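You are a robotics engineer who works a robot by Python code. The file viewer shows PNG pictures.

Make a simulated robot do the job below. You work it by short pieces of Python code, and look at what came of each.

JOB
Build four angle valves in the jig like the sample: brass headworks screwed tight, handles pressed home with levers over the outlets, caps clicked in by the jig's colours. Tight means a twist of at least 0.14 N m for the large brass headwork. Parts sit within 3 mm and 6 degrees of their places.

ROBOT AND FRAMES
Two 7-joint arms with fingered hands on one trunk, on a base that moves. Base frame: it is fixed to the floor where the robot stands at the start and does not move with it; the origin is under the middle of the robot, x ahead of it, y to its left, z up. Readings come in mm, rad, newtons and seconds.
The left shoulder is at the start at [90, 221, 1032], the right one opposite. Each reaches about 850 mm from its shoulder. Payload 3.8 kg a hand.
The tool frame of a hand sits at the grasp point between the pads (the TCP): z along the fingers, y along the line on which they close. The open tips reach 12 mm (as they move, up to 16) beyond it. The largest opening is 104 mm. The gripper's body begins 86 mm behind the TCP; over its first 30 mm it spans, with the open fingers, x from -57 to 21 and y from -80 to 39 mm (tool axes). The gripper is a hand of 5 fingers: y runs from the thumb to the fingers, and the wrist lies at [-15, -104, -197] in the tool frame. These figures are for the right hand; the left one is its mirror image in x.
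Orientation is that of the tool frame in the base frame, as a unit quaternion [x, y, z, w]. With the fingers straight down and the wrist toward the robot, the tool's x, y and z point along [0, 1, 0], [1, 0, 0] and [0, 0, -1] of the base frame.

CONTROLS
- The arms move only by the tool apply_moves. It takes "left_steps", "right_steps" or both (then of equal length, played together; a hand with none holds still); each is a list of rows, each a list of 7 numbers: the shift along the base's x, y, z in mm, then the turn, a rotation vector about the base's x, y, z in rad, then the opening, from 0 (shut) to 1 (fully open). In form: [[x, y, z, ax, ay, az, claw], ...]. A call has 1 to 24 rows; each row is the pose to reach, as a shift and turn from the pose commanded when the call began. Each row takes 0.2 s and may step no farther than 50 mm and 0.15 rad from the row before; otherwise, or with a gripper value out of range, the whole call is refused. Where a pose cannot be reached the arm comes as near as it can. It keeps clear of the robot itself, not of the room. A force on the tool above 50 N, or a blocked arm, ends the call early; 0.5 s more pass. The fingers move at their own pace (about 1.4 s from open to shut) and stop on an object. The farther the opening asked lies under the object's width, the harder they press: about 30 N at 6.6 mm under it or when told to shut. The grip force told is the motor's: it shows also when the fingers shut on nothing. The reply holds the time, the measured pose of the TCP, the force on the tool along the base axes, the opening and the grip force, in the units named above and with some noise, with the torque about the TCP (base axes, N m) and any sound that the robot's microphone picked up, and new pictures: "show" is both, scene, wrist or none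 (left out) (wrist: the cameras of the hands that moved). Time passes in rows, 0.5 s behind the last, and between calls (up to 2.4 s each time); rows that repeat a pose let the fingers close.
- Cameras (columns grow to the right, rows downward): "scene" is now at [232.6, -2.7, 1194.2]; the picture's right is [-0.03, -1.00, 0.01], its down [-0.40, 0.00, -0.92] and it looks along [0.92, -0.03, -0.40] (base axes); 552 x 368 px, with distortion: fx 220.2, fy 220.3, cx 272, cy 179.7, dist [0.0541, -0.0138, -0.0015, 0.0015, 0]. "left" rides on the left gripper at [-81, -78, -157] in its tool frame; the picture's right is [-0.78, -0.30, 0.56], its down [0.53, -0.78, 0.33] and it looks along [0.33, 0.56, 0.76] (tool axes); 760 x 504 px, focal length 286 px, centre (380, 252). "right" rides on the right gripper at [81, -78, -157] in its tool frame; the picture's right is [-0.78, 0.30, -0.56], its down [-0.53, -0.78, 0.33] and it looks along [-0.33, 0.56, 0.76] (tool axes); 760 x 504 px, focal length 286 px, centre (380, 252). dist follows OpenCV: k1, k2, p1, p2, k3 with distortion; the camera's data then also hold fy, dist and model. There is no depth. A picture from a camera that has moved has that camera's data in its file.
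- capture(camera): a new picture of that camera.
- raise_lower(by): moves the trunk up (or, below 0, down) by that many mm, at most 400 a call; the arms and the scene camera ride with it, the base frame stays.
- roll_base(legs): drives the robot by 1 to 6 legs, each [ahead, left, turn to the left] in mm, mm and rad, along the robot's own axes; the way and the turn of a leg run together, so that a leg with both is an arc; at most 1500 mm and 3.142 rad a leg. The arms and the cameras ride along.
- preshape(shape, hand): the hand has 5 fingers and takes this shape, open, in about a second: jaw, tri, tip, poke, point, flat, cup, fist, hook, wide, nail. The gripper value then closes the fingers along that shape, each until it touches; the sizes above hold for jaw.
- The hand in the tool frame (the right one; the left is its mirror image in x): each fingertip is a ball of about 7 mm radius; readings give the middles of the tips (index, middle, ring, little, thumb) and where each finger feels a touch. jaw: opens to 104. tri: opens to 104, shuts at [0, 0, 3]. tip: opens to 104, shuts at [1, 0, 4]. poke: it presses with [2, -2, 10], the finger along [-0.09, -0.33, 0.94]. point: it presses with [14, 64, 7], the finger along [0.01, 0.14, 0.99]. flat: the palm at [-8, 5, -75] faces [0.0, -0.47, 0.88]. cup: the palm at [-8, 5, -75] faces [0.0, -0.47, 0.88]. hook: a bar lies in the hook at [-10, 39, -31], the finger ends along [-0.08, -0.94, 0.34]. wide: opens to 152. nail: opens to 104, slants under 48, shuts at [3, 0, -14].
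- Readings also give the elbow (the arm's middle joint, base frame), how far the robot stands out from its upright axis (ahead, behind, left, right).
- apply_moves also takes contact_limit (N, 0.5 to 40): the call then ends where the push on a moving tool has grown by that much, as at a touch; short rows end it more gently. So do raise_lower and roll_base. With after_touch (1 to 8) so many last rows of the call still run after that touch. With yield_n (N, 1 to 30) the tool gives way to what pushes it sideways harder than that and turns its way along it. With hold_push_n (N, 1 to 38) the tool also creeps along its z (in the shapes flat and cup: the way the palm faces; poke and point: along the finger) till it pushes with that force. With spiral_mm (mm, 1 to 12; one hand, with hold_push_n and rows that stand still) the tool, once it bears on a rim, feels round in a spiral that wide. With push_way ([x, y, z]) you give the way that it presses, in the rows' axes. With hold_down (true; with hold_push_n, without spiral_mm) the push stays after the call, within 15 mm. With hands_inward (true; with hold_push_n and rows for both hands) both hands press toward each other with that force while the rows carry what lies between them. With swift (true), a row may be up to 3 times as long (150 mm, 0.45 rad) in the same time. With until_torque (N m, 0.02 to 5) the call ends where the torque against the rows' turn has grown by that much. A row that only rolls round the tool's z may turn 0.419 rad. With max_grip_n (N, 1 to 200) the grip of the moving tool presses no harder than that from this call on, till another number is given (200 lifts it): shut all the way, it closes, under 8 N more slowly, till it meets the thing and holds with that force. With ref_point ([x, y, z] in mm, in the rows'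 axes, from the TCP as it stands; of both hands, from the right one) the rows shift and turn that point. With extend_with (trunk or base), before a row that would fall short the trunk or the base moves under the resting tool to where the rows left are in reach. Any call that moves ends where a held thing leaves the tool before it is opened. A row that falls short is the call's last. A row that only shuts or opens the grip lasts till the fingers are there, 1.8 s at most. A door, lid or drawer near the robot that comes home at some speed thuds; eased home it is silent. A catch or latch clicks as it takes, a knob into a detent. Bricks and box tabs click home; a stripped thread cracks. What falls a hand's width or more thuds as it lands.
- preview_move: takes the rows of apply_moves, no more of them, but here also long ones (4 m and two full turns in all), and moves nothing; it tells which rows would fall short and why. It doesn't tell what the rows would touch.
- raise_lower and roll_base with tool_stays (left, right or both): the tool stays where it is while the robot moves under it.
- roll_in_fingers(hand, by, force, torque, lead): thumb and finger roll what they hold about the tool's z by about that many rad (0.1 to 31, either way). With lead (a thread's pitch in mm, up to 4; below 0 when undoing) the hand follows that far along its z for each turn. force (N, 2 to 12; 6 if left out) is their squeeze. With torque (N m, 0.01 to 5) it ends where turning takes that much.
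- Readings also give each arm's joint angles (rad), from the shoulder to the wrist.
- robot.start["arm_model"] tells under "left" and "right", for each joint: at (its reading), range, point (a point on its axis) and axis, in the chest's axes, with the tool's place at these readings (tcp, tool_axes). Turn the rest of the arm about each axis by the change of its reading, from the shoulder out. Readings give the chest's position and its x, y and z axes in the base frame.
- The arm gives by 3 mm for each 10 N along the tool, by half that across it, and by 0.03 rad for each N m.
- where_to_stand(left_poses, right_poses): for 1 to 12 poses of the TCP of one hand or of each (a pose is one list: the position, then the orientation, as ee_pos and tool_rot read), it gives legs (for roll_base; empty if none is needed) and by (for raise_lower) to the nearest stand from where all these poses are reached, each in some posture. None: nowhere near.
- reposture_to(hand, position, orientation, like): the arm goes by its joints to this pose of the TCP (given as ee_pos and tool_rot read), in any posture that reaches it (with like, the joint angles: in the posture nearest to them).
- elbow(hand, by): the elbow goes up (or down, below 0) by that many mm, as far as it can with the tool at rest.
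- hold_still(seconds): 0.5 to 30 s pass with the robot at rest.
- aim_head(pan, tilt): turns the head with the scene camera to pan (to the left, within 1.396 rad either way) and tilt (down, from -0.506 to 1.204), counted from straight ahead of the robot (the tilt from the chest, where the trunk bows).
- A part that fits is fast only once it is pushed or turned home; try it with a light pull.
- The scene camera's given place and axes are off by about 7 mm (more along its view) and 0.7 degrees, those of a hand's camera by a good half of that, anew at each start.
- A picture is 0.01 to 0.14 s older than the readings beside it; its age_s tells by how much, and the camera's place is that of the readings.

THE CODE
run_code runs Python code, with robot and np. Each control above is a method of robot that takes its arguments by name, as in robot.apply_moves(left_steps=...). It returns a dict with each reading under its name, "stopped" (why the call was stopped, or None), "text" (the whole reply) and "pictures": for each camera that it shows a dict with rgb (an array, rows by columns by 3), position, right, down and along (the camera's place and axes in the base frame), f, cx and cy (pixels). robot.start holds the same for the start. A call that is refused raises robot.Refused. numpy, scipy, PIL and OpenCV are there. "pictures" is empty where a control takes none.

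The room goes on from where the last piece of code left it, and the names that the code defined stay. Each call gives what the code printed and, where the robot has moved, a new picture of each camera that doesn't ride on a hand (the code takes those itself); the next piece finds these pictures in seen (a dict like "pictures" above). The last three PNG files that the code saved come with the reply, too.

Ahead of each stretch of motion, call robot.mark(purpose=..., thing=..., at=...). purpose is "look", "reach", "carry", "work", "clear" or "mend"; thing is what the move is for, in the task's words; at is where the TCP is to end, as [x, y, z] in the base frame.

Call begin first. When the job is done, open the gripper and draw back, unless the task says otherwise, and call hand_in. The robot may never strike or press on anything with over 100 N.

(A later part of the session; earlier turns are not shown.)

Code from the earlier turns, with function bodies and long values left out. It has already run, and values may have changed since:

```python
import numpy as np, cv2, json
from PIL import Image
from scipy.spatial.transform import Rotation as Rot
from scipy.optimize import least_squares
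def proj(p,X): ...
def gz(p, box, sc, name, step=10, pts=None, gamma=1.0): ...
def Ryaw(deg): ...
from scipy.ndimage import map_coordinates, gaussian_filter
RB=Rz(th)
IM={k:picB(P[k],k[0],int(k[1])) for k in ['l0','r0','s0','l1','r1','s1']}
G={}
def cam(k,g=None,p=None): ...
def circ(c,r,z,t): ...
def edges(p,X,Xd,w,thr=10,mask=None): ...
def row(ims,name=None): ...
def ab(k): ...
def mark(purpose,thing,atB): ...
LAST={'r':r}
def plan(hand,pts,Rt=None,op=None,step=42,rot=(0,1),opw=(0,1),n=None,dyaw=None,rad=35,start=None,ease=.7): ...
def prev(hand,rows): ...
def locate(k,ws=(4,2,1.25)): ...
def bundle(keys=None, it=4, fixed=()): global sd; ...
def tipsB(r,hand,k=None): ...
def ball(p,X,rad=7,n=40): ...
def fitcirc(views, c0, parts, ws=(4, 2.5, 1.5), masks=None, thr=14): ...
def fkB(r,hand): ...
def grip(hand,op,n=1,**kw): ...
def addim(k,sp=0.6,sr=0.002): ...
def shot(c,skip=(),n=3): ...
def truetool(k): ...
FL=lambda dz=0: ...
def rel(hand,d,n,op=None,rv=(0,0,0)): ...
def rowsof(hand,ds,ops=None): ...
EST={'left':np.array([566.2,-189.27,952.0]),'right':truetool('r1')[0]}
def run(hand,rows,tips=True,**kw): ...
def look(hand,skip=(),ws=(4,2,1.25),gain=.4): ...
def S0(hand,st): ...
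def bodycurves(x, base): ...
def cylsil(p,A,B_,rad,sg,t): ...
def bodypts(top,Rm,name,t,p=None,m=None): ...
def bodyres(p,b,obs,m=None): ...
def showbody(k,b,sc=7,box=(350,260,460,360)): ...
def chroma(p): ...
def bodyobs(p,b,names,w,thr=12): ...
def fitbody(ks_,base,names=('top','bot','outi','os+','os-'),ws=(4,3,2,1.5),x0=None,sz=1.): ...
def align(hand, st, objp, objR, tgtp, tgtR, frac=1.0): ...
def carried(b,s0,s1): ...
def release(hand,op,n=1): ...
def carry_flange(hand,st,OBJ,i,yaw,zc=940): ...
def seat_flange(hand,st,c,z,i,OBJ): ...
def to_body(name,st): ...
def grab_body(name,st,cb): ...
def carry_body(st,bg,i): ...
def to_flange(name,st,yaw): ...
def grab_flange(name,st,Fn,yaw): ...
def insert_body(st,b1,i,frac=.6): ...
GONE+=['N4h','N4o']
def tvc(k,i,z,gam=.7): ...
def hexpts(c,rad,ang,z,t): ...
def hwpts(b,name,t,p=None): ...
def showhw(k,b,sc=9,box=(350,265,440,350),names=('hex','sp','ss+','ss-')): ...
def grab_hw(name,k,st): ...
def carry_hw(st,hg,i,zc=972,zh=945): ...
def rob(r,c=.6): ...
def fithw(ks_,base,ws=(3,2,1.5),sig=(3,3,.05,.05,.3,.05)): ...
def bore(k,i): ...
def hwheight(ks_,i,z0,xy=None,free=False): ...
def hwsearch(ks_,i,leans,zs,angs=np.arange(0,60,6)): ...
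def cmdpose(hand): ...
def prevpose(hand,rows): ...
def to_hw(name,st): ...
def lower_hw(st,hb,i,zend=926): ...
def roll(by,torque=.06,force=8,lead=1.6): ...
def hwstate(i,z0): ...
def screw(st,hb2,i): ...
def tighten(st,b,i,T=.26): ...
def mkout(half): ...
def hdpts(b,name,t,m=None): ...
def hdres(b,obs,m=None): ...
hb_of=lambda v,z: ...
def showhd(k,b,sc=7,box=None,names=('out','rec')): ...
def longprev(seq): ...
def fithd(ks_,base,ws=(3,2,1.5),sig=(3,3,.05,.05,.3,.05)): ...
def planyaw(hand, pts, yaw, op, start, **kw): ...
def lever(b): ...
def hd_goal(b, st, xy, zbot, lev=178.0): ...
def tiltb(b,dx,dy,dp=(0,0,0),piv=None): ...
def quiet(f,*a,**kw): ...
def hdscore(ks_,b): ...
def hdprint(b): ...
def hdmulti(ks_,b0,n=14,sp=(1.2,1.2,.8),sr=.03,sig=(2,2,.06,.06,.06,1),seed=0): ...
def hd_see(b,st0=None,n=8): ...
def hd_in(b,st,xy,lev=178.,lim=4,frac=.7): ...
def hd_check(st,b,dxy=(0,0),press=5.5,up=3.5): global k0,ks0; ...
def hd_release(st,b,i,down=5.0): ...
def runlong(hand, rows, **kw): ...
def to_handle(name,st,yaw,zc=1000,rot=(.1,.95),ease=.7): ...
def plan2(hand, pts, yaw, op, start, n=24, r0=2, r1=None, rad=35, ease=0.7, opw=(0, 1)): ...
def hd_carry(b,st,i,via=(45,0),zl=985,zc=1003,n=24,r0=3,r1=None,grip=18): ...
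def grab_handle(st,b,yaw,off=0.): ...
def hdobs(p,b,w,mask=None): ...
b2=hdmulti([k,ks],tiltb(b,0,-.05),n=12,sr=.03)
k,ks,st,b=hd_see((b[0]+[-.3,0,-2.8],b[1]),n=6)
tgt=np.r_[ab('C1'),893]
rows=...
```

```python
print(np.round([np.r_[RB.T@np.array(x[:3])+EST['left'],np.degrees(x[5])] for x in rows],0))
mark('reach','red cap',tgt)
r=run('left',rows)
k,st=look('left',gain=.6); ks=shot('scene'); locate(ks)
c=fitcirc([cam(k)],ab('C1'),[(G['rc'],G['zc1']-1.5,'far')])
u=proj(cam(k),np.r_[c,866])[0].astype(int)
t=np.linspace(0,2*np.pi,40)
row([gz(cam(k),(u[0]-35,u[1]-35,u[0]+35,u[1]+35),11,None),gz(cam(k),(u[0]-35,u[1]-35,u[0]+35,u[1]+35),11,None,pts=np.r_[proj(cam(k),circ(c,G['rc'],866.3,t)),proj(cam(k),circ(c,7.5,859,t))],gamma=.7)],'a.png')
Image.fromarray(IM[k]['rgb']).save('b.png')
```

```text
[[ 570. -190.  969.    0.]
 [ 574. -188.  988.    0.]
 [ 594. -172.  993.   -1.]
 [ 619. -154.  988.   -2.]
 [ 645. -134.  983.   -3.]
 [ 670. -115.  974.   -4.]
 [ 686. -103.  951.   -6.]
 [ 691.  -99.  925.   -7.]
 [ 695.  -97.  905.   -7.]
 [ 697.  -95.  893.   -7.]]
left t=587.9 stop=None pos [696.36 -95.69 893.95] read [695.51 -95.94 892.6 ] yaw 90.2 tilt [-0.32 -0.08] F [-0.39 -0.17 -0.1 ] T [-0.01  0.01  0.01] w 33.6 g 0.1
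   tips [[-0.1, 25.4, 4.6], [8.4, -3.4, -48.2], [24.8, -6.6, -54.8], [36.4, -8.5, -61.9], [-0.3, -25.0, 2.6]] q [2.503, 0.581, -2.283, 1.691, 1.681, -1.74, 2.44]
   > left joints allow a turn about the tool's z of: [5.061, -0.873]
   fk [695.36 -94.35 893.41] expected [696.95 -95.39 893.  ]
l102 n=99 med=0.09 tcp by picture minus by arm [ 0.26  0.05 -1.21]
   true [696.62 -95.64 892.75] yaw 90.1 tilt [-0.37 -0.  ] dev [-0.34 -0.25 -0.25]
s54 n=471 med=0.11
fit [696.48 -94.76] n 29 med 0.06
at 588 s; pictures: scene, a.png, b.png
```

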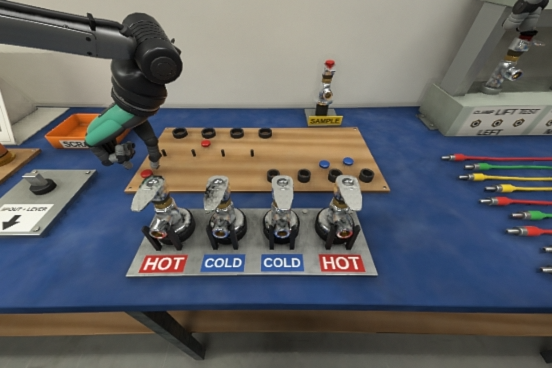

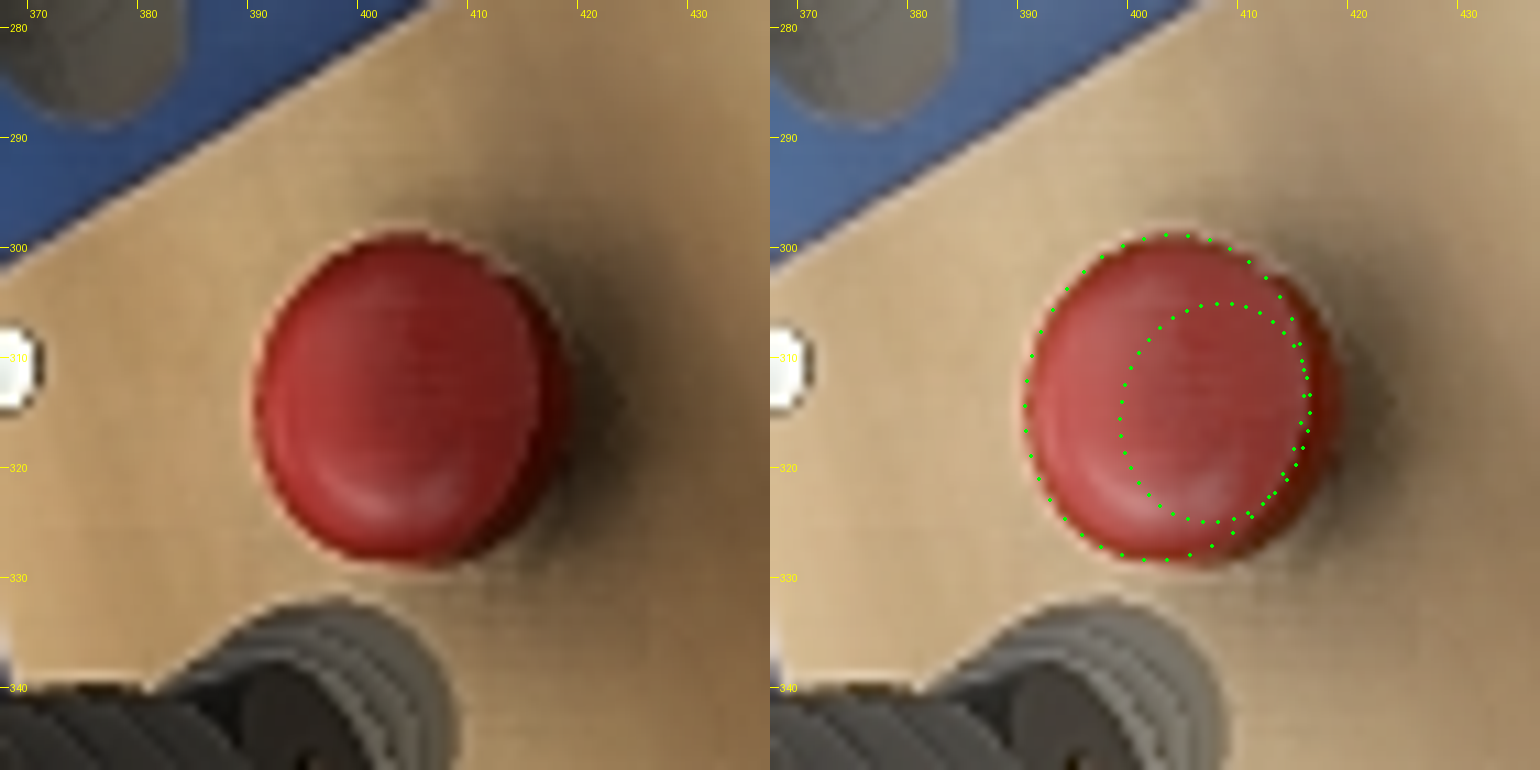

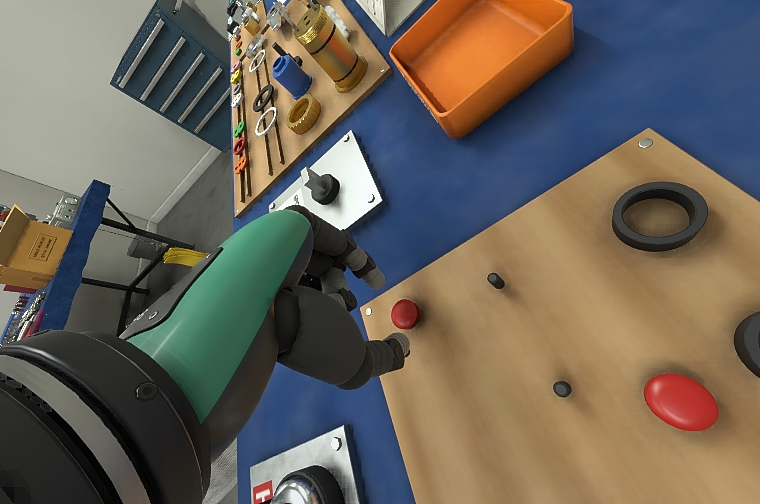

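```python
CM=dict(r=10.9,h=3.6)
def colimg(p,colr):
    a=p['rgb'].astype(np.float32); s=a.sum(2)+30
    c=(a[...,0]-a[...,1])/s if colr=='red' else (a[...,2]-a[...,0])/s
    q=dict(p); q['rgb']=np.stack([np.clip(c*300,-20,110)]*3,-1); return q
def cappts(b,t,p,m=None):
    # b[0]: centre of the rim's top edge; outline: top edge on the far side, bottom edge on the near side
    m=m or CM; n=np.stack([np.cos(t),np.sin(t),0*t],-1)@b[1].T; X=b[0]+m['r']*n
    near=((p['position']-X)*n).sum(1)>0
    return X-np.outer(near*m['h'],b[1][:,2]),near
tc=np.linspace(0,2*np.pi,72,endpoint=False)
def capobs(p,b,w,colr,m=None,masks=None):
    X,near=cappts(b,tc,p,m); X2,near2=cappts(b,tc+1e-3,p,m); ok0=near==near2
    uv,nn,ok=edges(p,X,X2,w,12); ok=ok&ok0
    # keep the points that have the cap's colour inside and not outside
    q=colimg(p,colr)['rgb'][...,0]; c=proj(p,b[0]-b[1][:,2]*(m or CM)['h']/2)[0]; o=uv-c; o/=np.linalg.norm(o,axis=1)[:,None]+1e-9
    qi=map_coordinates(q,(uv-1.8*o)[:,::-1].T,order=1); qo=map_coordinates(q,(uv+2*o)[:,::-1].T,order=1)
    ok=ok&(qi-qo>12)
    return p,tc[ok],uv[ok],nn[ok]
def fitcap(ks_,b0,colr,sig=(3,3,.02,.02,1),ws=(3,2,1.5),shape=False):
    ps=[cam(k) for k in ks_]; x=np.zeros(7); sg=np.r_[sig,(1,2) if shape else (.001,.001)]
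    B=lambda x:(b0[0]+[x[0],x[1],x[4]],Rot.from_rotvec([x[2],x[3],0]).as_matrix()@b0[1]); M=lambda x:dict(r=CM['r']+x[5],h=CM['h']+x[6])
    for w in ws:
        obs=[capobs(p,B(x),w if p['cam']!='s' else min(w,2),colr,M(x)) for p in ps]
        o=least_squares(lambda x:np.r_[rob(np.concatenate([((proj(p,cappts(B(x),t,p,M(x))[0])-uv)*nn).sum(1) for p,t,uv,nn in obs if len(t)])),x/sg*.5],x,x_scale=[1,1,.02,.02,1,1,1]); x=o.x
    b=B(x); print('CAP rim top',b[0],'lean',np.degrees(b[1][:2,2]),'n',[len(o_[1]) for o_ in obs],'med %.2f'%np.median(abs(o.fun)),M(x) if shape else '')
    return b if not shape else (b,M(x))
def showcap(k,b,sc=11,hw=35,extra=None):
    p=cam(k); u=proj(p,b[0])[0].astype(int); pts=proj(p,cappts(b,tc[::2],p)[0])
    if extra is not None: pts=np.r_[pts,proj(p,extra)]
    return gz(p,(u[0]-hw,u[1]-hw,u[0]+hw,u[1]+hw),sc,None,pts=pts)
cb,m=fitcap([k,ks],(np.r_[c,866.3],np.eye(3)),'red',sig=(3,3,.001,.001,2),shape=True)
CM.update(m)
row([showcap(k,cb),showcap(ks,cb,22,17)],'a.png')
```

```text
CAP rim top [697.06 -95.33 867.78] lean [-0.  0.] n [69, 63] med 0.11 {'r': np.float64(10.72501349980255), 'h': np.float64(5.6354345034110676)}
at 588 s; pictures: a.png
```

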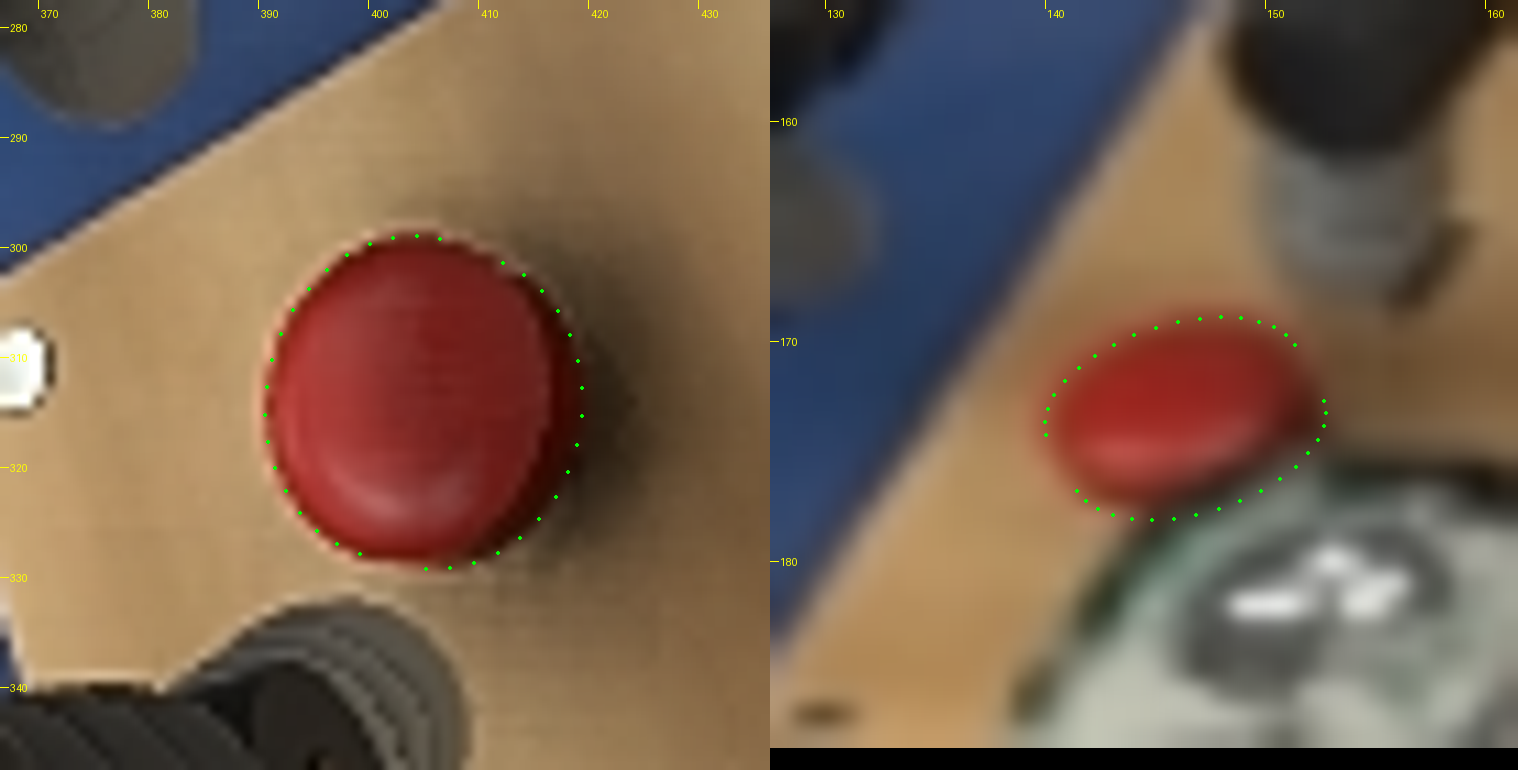

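```python
def Rcap(yaw): return Ryaw(yaw)@Rot.from_rotvec([np.radians(-1.7),0,0]).as_matrix()
def cap_down(st,cb,yaw):
    R_=Rcap(yaw); tgt=np.r_[cb[0][:2]+R_[:2,0]*.5,869.0]; mark('reach','cap',tgt+[0,0,1])
    s=(st[0]*.6+EST['left']*.4,st[1])
    rv=Rot.from_matrix(R_@st[1].T).as_rotvec(); d=tgt-s[0]
    ds=[np.r_[d[:2]*f,d[2]*g,rv*f] for f,g in((.6,.2),(1,.4),(1,.6),(1,.75),(1,.88),(1,1))]
    r=run('left',rowsof('left',ds),contact_limit=2)
    k,s=look('left'); return k,s
k,st=cap_down(st,cb,90)
GONE.add('C1') if isinstance(GONE,set) else GONE.append('C1')
cb=fitcap([k],cb,'red',sig=(3,3,.001,.001,.01)); print('in tool',st[1].T@(cb[0]-st[0]))
T=np.array(LAST['r']['left_fingertips'])[[0,4]]; print('tips',st[0]+T@st[1].T)
showcap(k,cb).save('a.png')
```

```text
left t=589.9 stop=stopped in row 6 (left hand): the force on the tool changed by as much as was asked; the commanded pose now lies on the row's line, as far along as the tool got pos [696.22 -96.08 869.93] read [696.84 -95.83 870.9 ] yaw 89.7 tilt [0.02 1.74] F [ 0.96 -1.36  1.4 ] T [-0.01 -0.04  0.03] w 33.6 g 0.0
   tips [[-0.1, 25.4, 4.6], [8.4, -3.4, -48.2], [24.8, -6.6, -54.8], [36.4, -8.5, -61.9], [-0.3, -25.0, 2.6]] q [2.477, 0.555, -2.318, 1.705, 1.656, -1.703, 2.477]
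   > left_touch: [-, -, -, -, [-4.9, -28.5, 12.0]]
   > left joints allow a turn about the tool's z of: [5.061, -0.873]
   > stopped in row 6 (left hand): the force on the tool changed by as much as was asked; the commanded pose now lies on the row's line, as far along as the tool got
   fk [695.56 -93.99 871.06] expected [696.64 -95.27 870.56]
l103 n=90 med=0.06 tcp by picture minus by arm [0.63 0.64 1.19]
   true [696.85 -95.44 871.12] yaw 89.6 tilt [0.08 1.96] dev [ 0.21 -0.17  0.56]
CAP rim top [697.15 -95.34 867.78] lean [-0.  0.] n [58] med 0.07 
in tool [-0.3  -0.02  3.34]
tips [[ 697.11  -69.9   867.39]
 [ 697.   -120.34  867.67]]
at 590 s; pictures: scene, a.png
```

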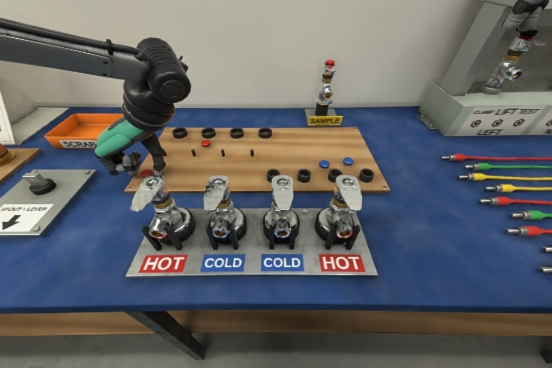

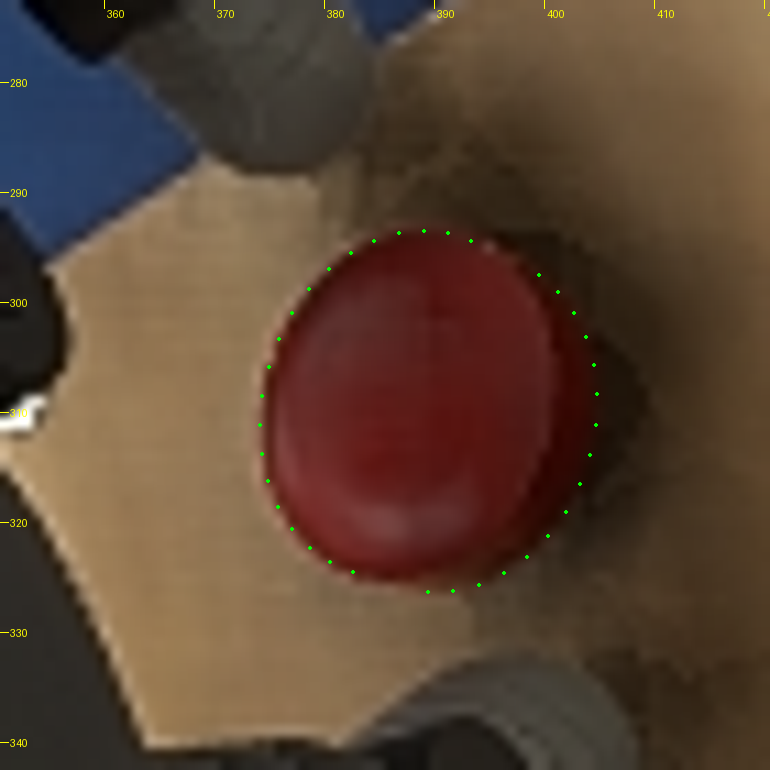

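```python
r=run('left',rowsof('left',[[0,0,0]]*4,[0]*4),max_grip_n=8)
k,st=look('left'); ks=shot('scene'); locate(ks)
cb=fitcap([k],cb,'red',sig=(3,3,.02,.02,.05)); print('in tool',st[1].T@(cb[0]-st[0]))
T=np.array(LAST['r']['left_fingertips'])[[0,4]]; print('tips',st[0]+T@st[1].T)
row([showcap(k,cb),showcap(ks,cb,14,27)],'a.png')
```

```text
left t=591.8 stop=None pos [695.   -95.33 871.92] read [695.88 -94.47 871.4 ] yaw 89.6 tilt [0.   1.71] F [-0.78  0.74  1.4 ] T [ 0.   -0.02 -0.03] w 14.2 g 3.8
   tips [[0.0, 13.2, 5.4], [8.0, -4.0, -55.2], [24.8, -7.5, -62.5], [36.7, -6.8, -67.5], [-0.6, -18.8, 3.5]] q [2.478, 0.555, -2.318, 1.709, 1.656, -1.705, 2.48]
   > left_mean force: [0.21, -0.13, 1.43]
   > left_touch: [[-2.1, 8.7, 4.3], -, -, -, [-2.0, -15.8, 6.6]]
   > right_mean force: [0.02, 0.09, 0.11]
   > left joints allow a turn about the tool's z of: [5.061, -0.873]
   fk [694.57 -94.23 871.12] expected [696.72 -95.34 870.79]
l104 n=89 med=0.08 tcp by picture minus by arm [ 0.82 -0.16 -0.82]
   true [695.82 -95.49 871.09] yaw 89.7 tilt [0.11 1.89] dev [-0.9  -0.15  0.31]
s55 n=448 med=0.12
CAP rim top [698.11 -97.31 867.78] lean [0.15 0.77] n [45] med 0.11 
in tool [-2.29 -1.92  3.26]
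tips [[ 695.92  -82.12  866.13]
 [ 696.32 -114.17  866.98]]
at 592 s; pictures: scene, a.png
```

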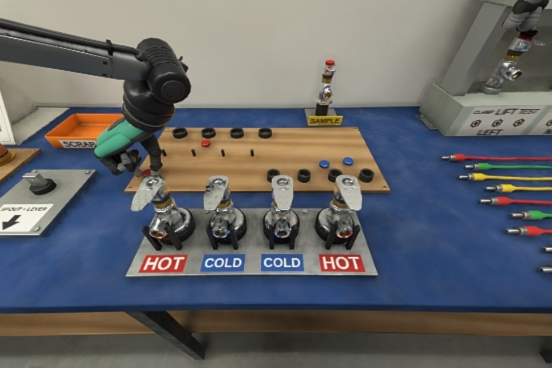

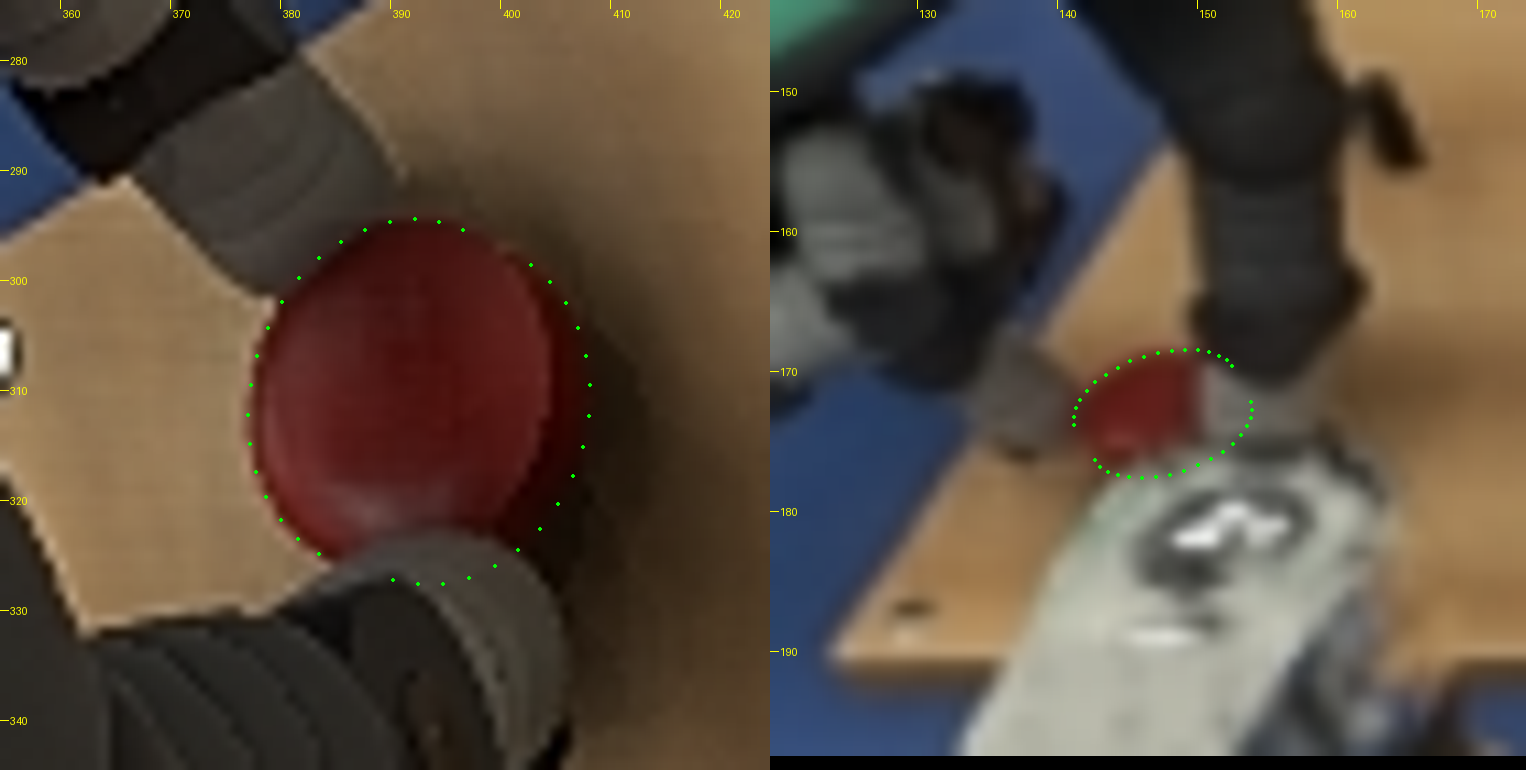

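```python
VT={1:np.array([570.35,-192.4,966.0]),2:np.array([570.05,-277.2,965.7]),3:np.array([569.5,-363.0,965.7]),4:np.array([569.6,-448.9,965.7])}
def cap_carry(cb,st,i,colr,yaw,via=(30,0),zl=965,zc=1000,**kw):
    R_=Rcap(yaw); D=R_@st[1].T; pg=np.r_[VT[i][:2],VT[i][2]+13.5]+D@(st[0]-cb[0]); e=EST['left'].copy()
    s=(e+[0,0,16],st[1]); rows=plan('left',[np.r_[e[:2],zl],np.r_[pg[:2]+via,zc],pg],R_,0.,start=s,step=38,rad=45,ease=.6,**kw)
    rows=[[0,0,0,0,0,0,0.],[0,0,8,0,0,0,0.],[0,0,16,0,0,0,0.]]+[[x[0],x[1],x[2]+16]+x[3:] for x in rows]
    assert len(rows)<=24 and 'every row' in prev('left',rows)
    mark('carry',colr+' cap',pg); r=run('left',rows)
    k,s=look('left',gain=.6); ks=shot('scene'); locate(ks)
    c2=fitcap([k,ks],carried(cb,st,s),colr,sig=(3,3,.1,.1,1)); print('in tool',s[1].T@(c2[0]-s[0]),'stem',c2[0]-8.8*c2[1][:,2])
    row([showcap(k,c2),showcap(ks,c2,14,27)],'a.png')
    return k,ks,s,c2
k,ks,st,cb=cap_carry(cb,st,1,'red',90,via=(30,22))
```

```text
preview: 11 every row is in reach
left fingertips at the last pose, as now bent (base frame): [[594.0, 49.0, 978.0], [593.0, 28.0, 1038.0], [578.0, 19.0, 1045.0], [568.0, 14.0, 1050.0], [605.0, 19.0, 979.0]]
left t=594.5 stop=None pos [ 568.44 -191.48  982.77] read [ 569.63 -189.76  982.6 ] yaw 90.1 tilt [0.18 1.73] F [-0.56 -0.31  0.  ] T [ 0.02 -0.03 -0.02] w 14.9 g 3.9
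   tips [[-1.5, 12.8, 4.1], [8.3, -3.2, -59.3], [24.5, -5.0, -64.5], [37.3, -6.1, -70.1], [-0.9, -18.8, 2.8]] q [2.73, 0.499, -2.063, 1.988, 2.04, -1.953, 2.766]
   > left_touch: [[-0.9, 7.9, 4.3], -, -, -, [-1.8, -12.4, 3.8]]
   > left joints allow a turn about the tool's z of: [5.585, -0.698]
   fk [ 567.92 -189.36  982.88] expected [ 568.06 -190.58  982.81]
l105 n=93 med=0.05 tcp by picture minus by arm [0.88 0.71 0.19]
   true [ 569.32 -190.77  982.97] yaw 90.1 tilt [0.3  1.84] dev [ 1.27 -0.2   0.15]
s56 n=445 med=0.11
CAP rim top [ 572.39 -192.94  980.21] lean [0.13 1.75] n [55, 58] med 0.16 
in tool [-3.05 -2.26  2.7 ] stem [ 572.37 -193.21  971.42]
at 594 s; pictures: scene, a.png
```

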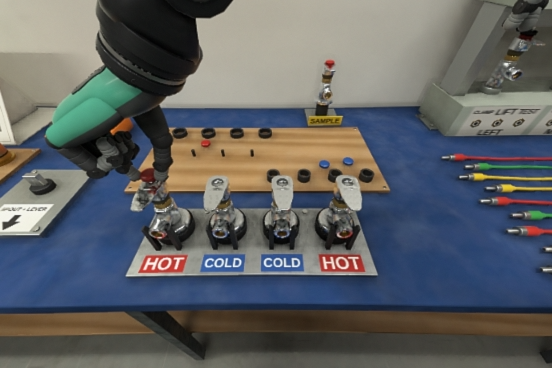

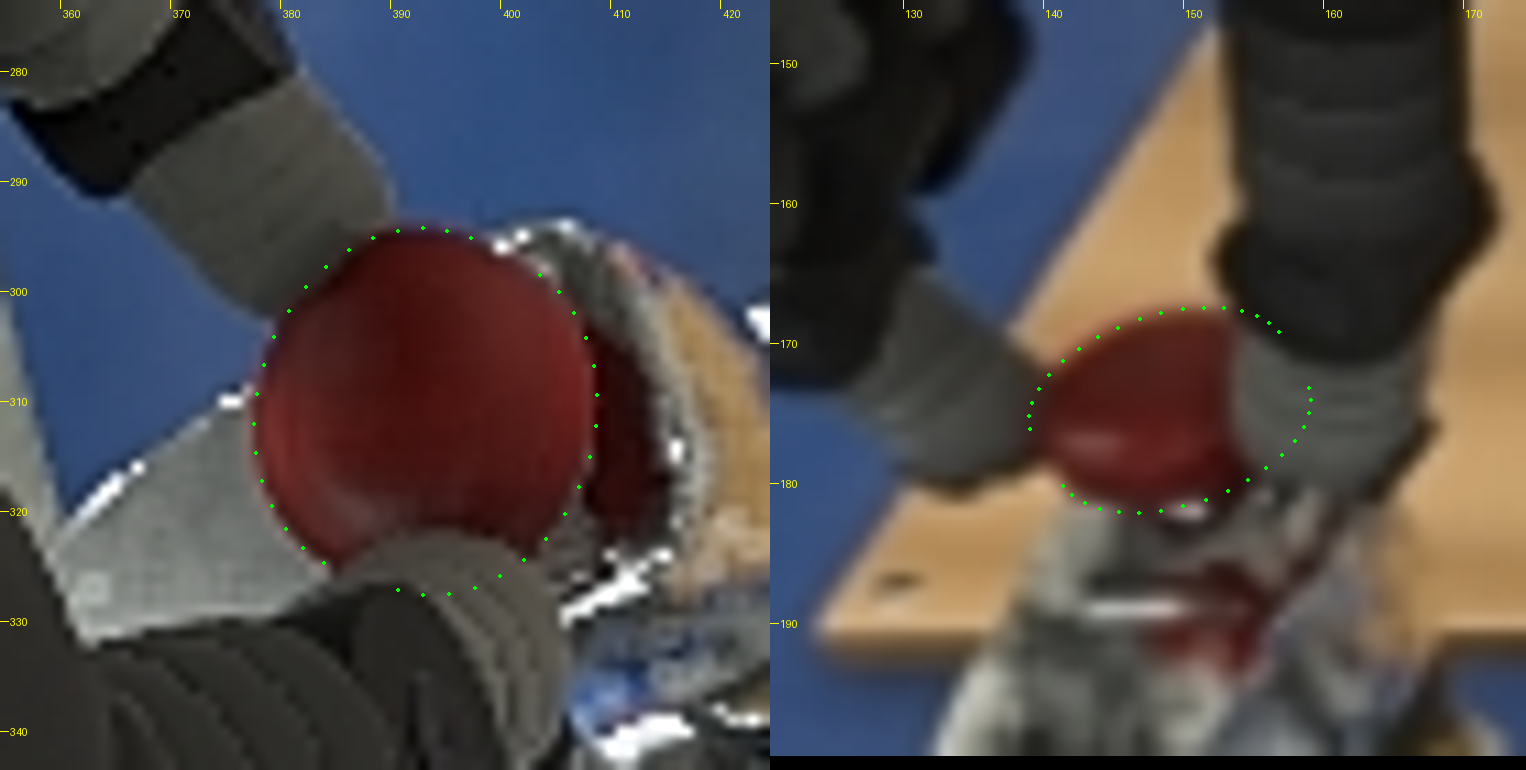

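```python
v=hb_of([*VT[1][:2],180.5],VT[1][2])
row([showhd(k,v,7,names=('out','rec','bot')),showhd(ks,v,10,names=('out','rec','bot'))],'a.png')
```

```text
at 594 s; pictures: a.png
```

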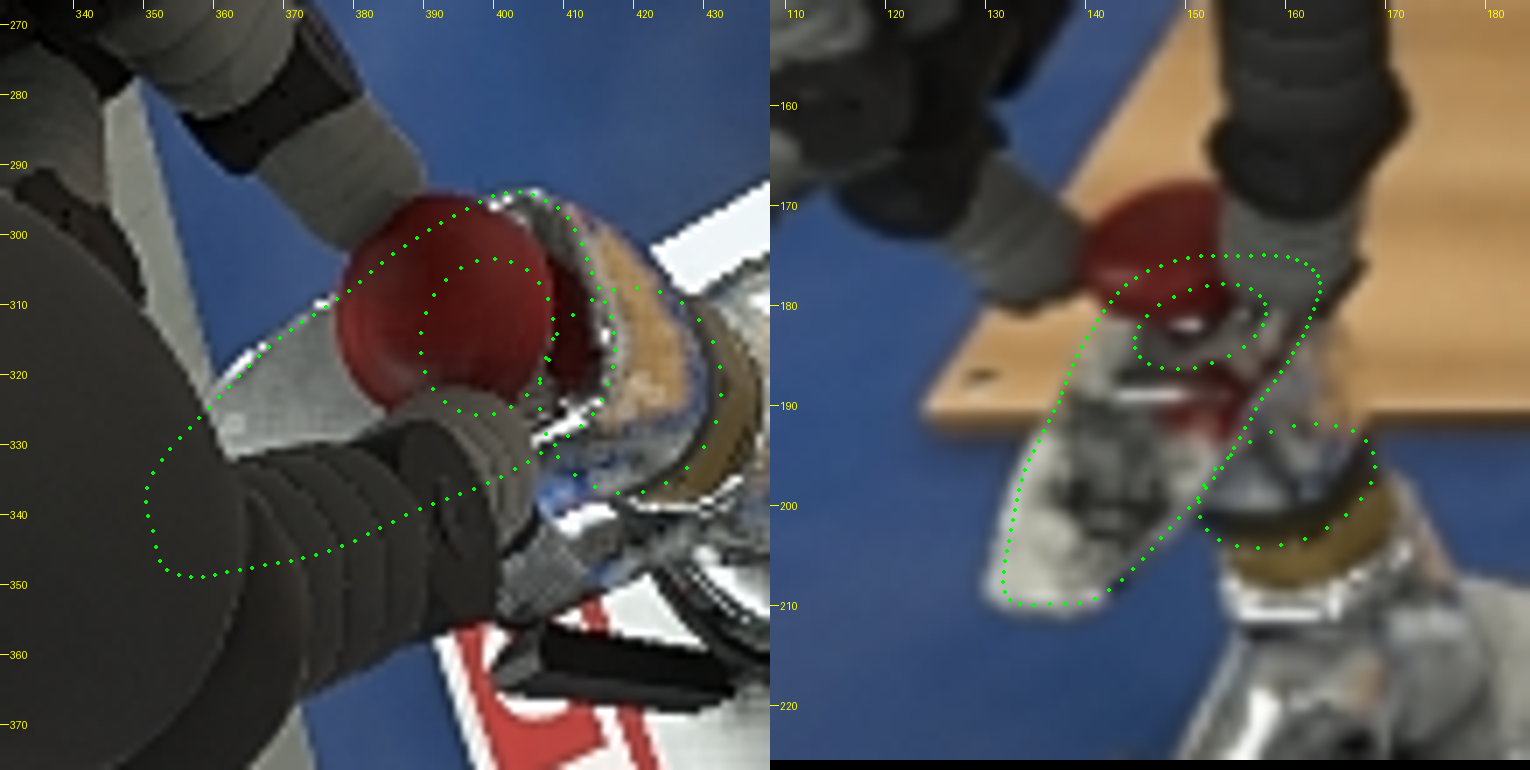

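```python
def cap_in(cb,st,xyz,colr,lim=2.5):
    stem=cb[0]-8.8*cb[1][:,2]; d=np.r_[xyz[:2]-stem[:2],0]; gap=stem[2]-xyz[2]; print('shift',d,'gap',gap)
    mark('carry',colr+' cap',st[0]+d-[0,0,gap+2.5])
    ds=[d-[0,0,z] for z in (1,gap-2,gap,gap+1.5,gap+3,gap+4.5)]
    r=run('left',rowsof('left',ds),contact_limit=lim)
    k,s=look('left'); ks=shot('scene'); locate(ks)
    c2=fitcap([k,ks],carried(cb,st,s),colr,sig=(3,3,.1,.1,1)); print('in tool',s[1].T@(c2[0]-s[0]),'stem',c2[0]-8.8*c2[1][:,2])
    row([showcap(k,c2),showcap(ks,c2,14,27)],'a.png')
    return k,ks,s,c2
k,ks,st,cb=cap_in(cb,st,np.array([570.3,-192.1,966]),'red')
```

```text
shift [-2.07  1.11  0.  ] gap 5.417758071659819
left t=596.3 stop=stopped in row 6 (left hand): the force on the tool changed by as much as was asked; the commanded pose now lies on the row's line, as far along as the tool got pos [ 565.78 -188.61  974.9 ] read [ 566.49 -188.71  976.3 ] yaw 90.1 tilt [0.05 1.69] F [0.22 0.02 1.9 ] T [-0.01  0.02  0.  ] w 14.1 g 4.8
   tips [[-1.1, 13.4, 4.6], [9.0, -3.1, -55.8], [25.2, -5.4, -62.8], [35.7, -6.6, -67.9], [-0.4, -18.3, 3.0]] q [2.721, 0.506, -2.068, 2.005, 2.033, -1.939, 2.779]
   > left_touch: [[-0.9, 8.9, 4.6], -, -, -, [-2.4, -13.0, 4.1]]
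   > left joints allow a turn about the tool's z of: [5.585, -0.698]
   > stopped in row 6 (left hand): the force on the tool changed by as much as was asked; the commanded pose now lies on the row's line, as far along as the tool got
   fk [ 566.36 -188.57  975.88] expected [ 566.75 -189.59  975.36]
l106 n=86 med=0.06 tcp by picture minus by arm [ 1.23 -1.04  0.42]
   true [ 567.01 -189.64  975.31] yaw 90.0 tilt [0.21 1.58] dev [ 0.27 -0.06 -0.04]
s57 n=444 med=0.11
CAP rim top [ 569.66 -191.32  972.06] lean [-2.31  0.87] n [54, 51] med 0.21 
in tool [-2.63 -1.77  3.22] stem [ 570.01 -191.46  963.27]
at 596 s; pictures: scene, a.png
```

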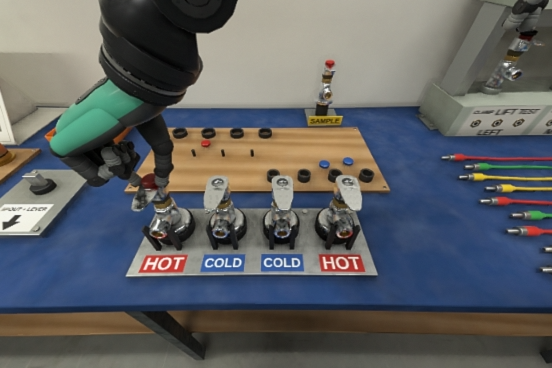

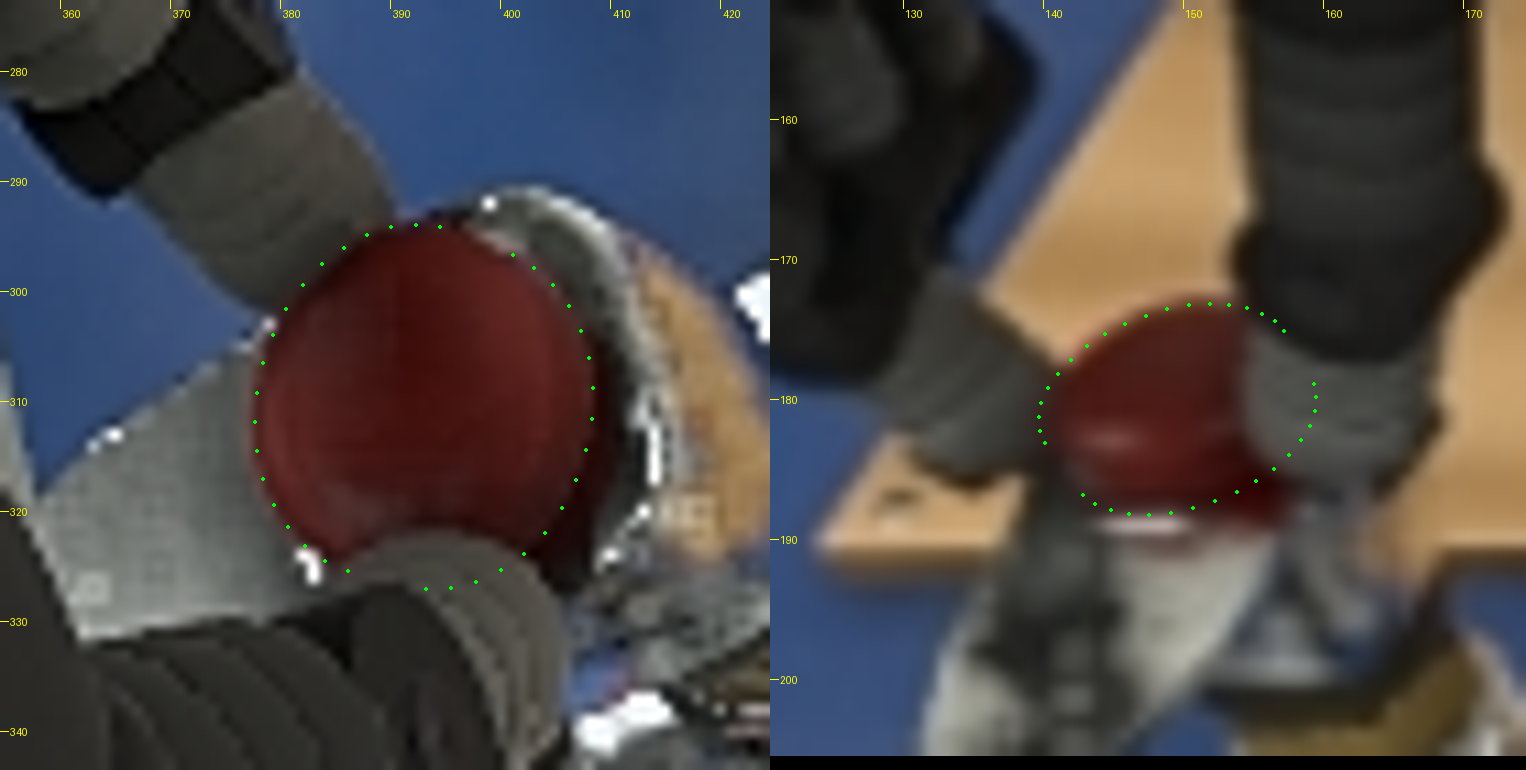

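```python
def cap_see(cb,colr,sig=(3,3,.1,.1,1)):
    k,s=look('left'); ks=shot('scene'); locate(ks)
    c2=fitcap([k,ks],cb,colr,sig=sig); print('in tool',s[1].T@(c2[0]-s[0]))
    row([showcap(k,c2),showcap(ks,c2,14,27)],'a.png')
    return k,ks,s,c2
mark('work','red cap',st[0]-[0,0,1.5])
r=run('left',rowsof('left',[[.3,-.4,-z] for z in (1.2,2.4,3.6,4.5,4.5,4.5)]),contact_limit=12)
k,ks,st,cb=cap_see(cb,'red')
```

```text
left t=597.7 stop=None pos [ 566.7  -188.36  974.47] read [ 566.36 -189.31  973.3 ] yaw 90.1 tilt [0.16 1.72] F [0.13 0.06 7.7 ] T [-0.02 -0.01 -0.04] w 15.0 g 7.9
   tips [[-0.4, 12.9, 4.2], [8.7, -3.3, -57.6], [25.1, -4.4, -65.0], [37.5, -4.7, -70.3], [-0.4, -18.3, 3.0]] q [2.717, 0.506, -2.068, 2.007, 2.032, -1.936, 2.782]
   > left_mean force: [-0.17, -0.14, 7.25]
   > left_touch: [[-0.8, 9.6, 6.2], -, -, -, [-1.5, -14.4, 5.0]]
   > right_mean force: [-0.18, 0.2, 0.02]
   > left joints allow a turn about the tool's z of: [5.585, -0.698]
   > heard: snap
   fk [ 566.5  -188.96  973.79] expected [ 567.15 -190.01  970.84]
l107 n=85 med=0.06 tcp by picture minus by arm [ 0.17 -1.67 -0.41]
   true [ 566.87 -190.02  974.06] yaw 90.1 tilt [0.29 1.57] dev [-0.28 -0.01  3.22]
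s58 n=437 med=0.10
CAP rim top [ 569.91 -191.88  971.14] lean [-0.97  1.94] n [51, 47] med 0.20 
in tool [-3.02 -1.94  2.89]
at 598 s; pictures: scene, a.png
```

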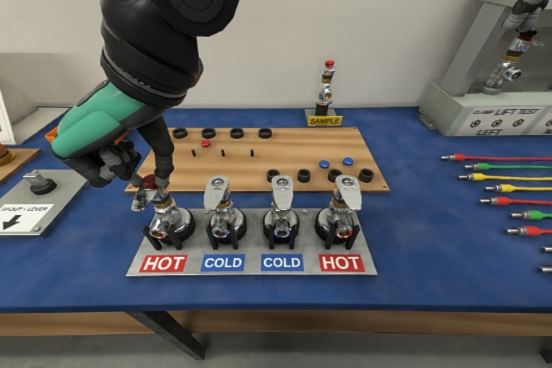

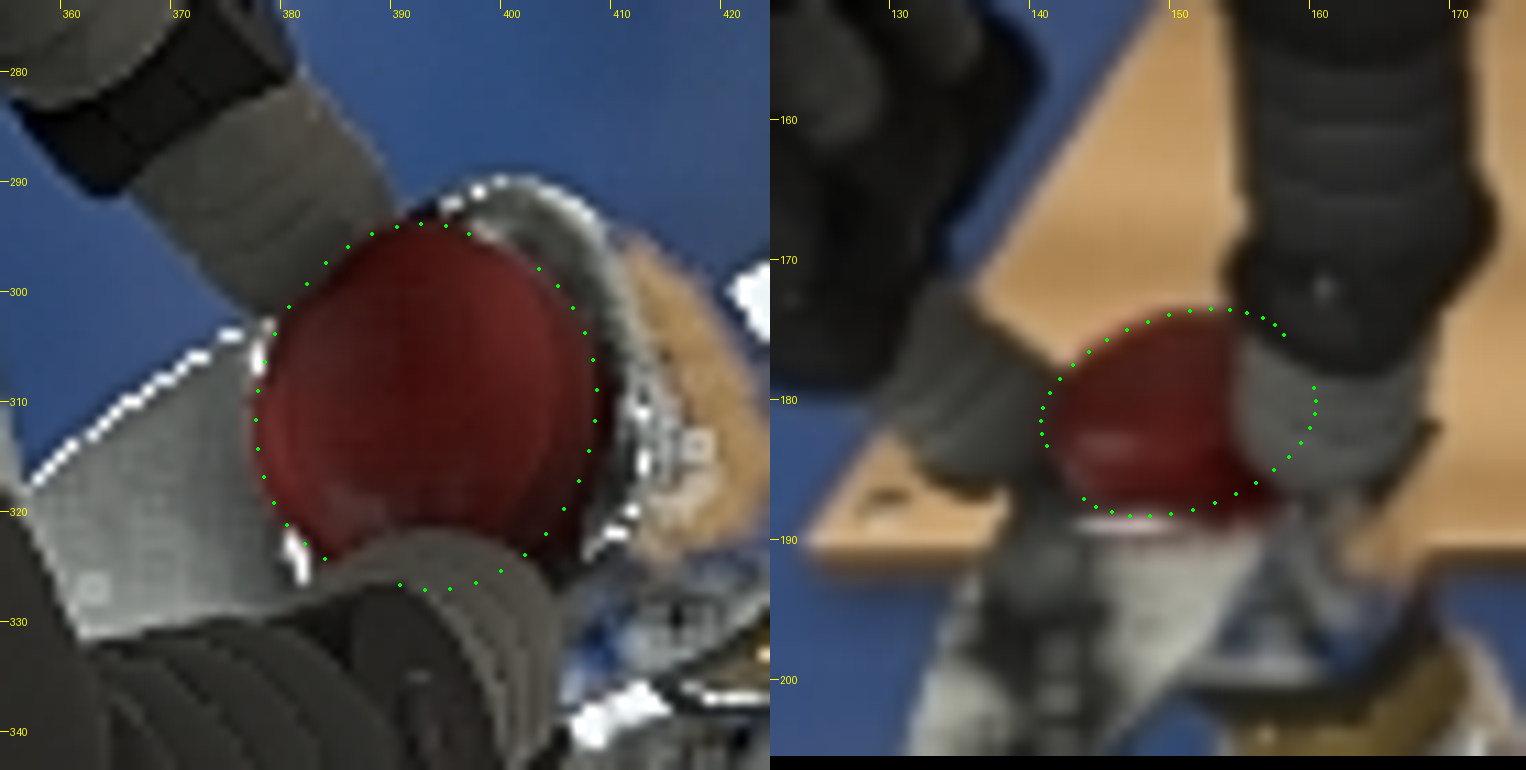

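```python
EST['left']=np.r_[st[0][:2],970.9]
mark('work','red cap',st[0]+[0,0,2])
r=run('left',rowsof('left',[[0,0,z] for z in (2.5,4.5,5.8,5.8,5.8,5.8)]),tips=False)
k,ks,st,cb=cap_see(cb,'red')
```

```text
left t=599.1 stop=None pos [ 568.33 -190.23  975.  ] read [ 567.05 -188.4   974.9 ] yaw 90.1 tilt [0.15 1.65] F [-0.17 -0.69 -1.3 ] T [-0.01  0.    0.01] w 13.8 g 3.6
   > left_mean force: [-0.02, -0.22, -1.01]
   > left_touch: [[-0.9, 7.5, 5.1], -, -, -, [-1.7, -12.4, 5.3]]
   > right_mean force: [-0.02, 0.28, 0.19]
   > left joints allow a turn about the tool's z of: [5.585, -0.698]
   fk [ 566.48 -189.03  976.42] expected [ 566.87 -190.02  976.7 ]
l108 n=89 med=0.06 tcp by picture minus by arm [-1.61  0.44  0.67]
   true [ 566.72 -189.79  975.67] yaw 90.1 tilt [0.13 1.64] dev [-0.15  0.24 -1.03]
s59 n=447 med=0.11
CAP rim top [ 569.81 -191.29  971.31] lean [-1.58  2.24] n [51, 52] med 0.20 
in tool [-3.07 -1.63  4.32]
at 599 s; pictures: scene, a.png
```

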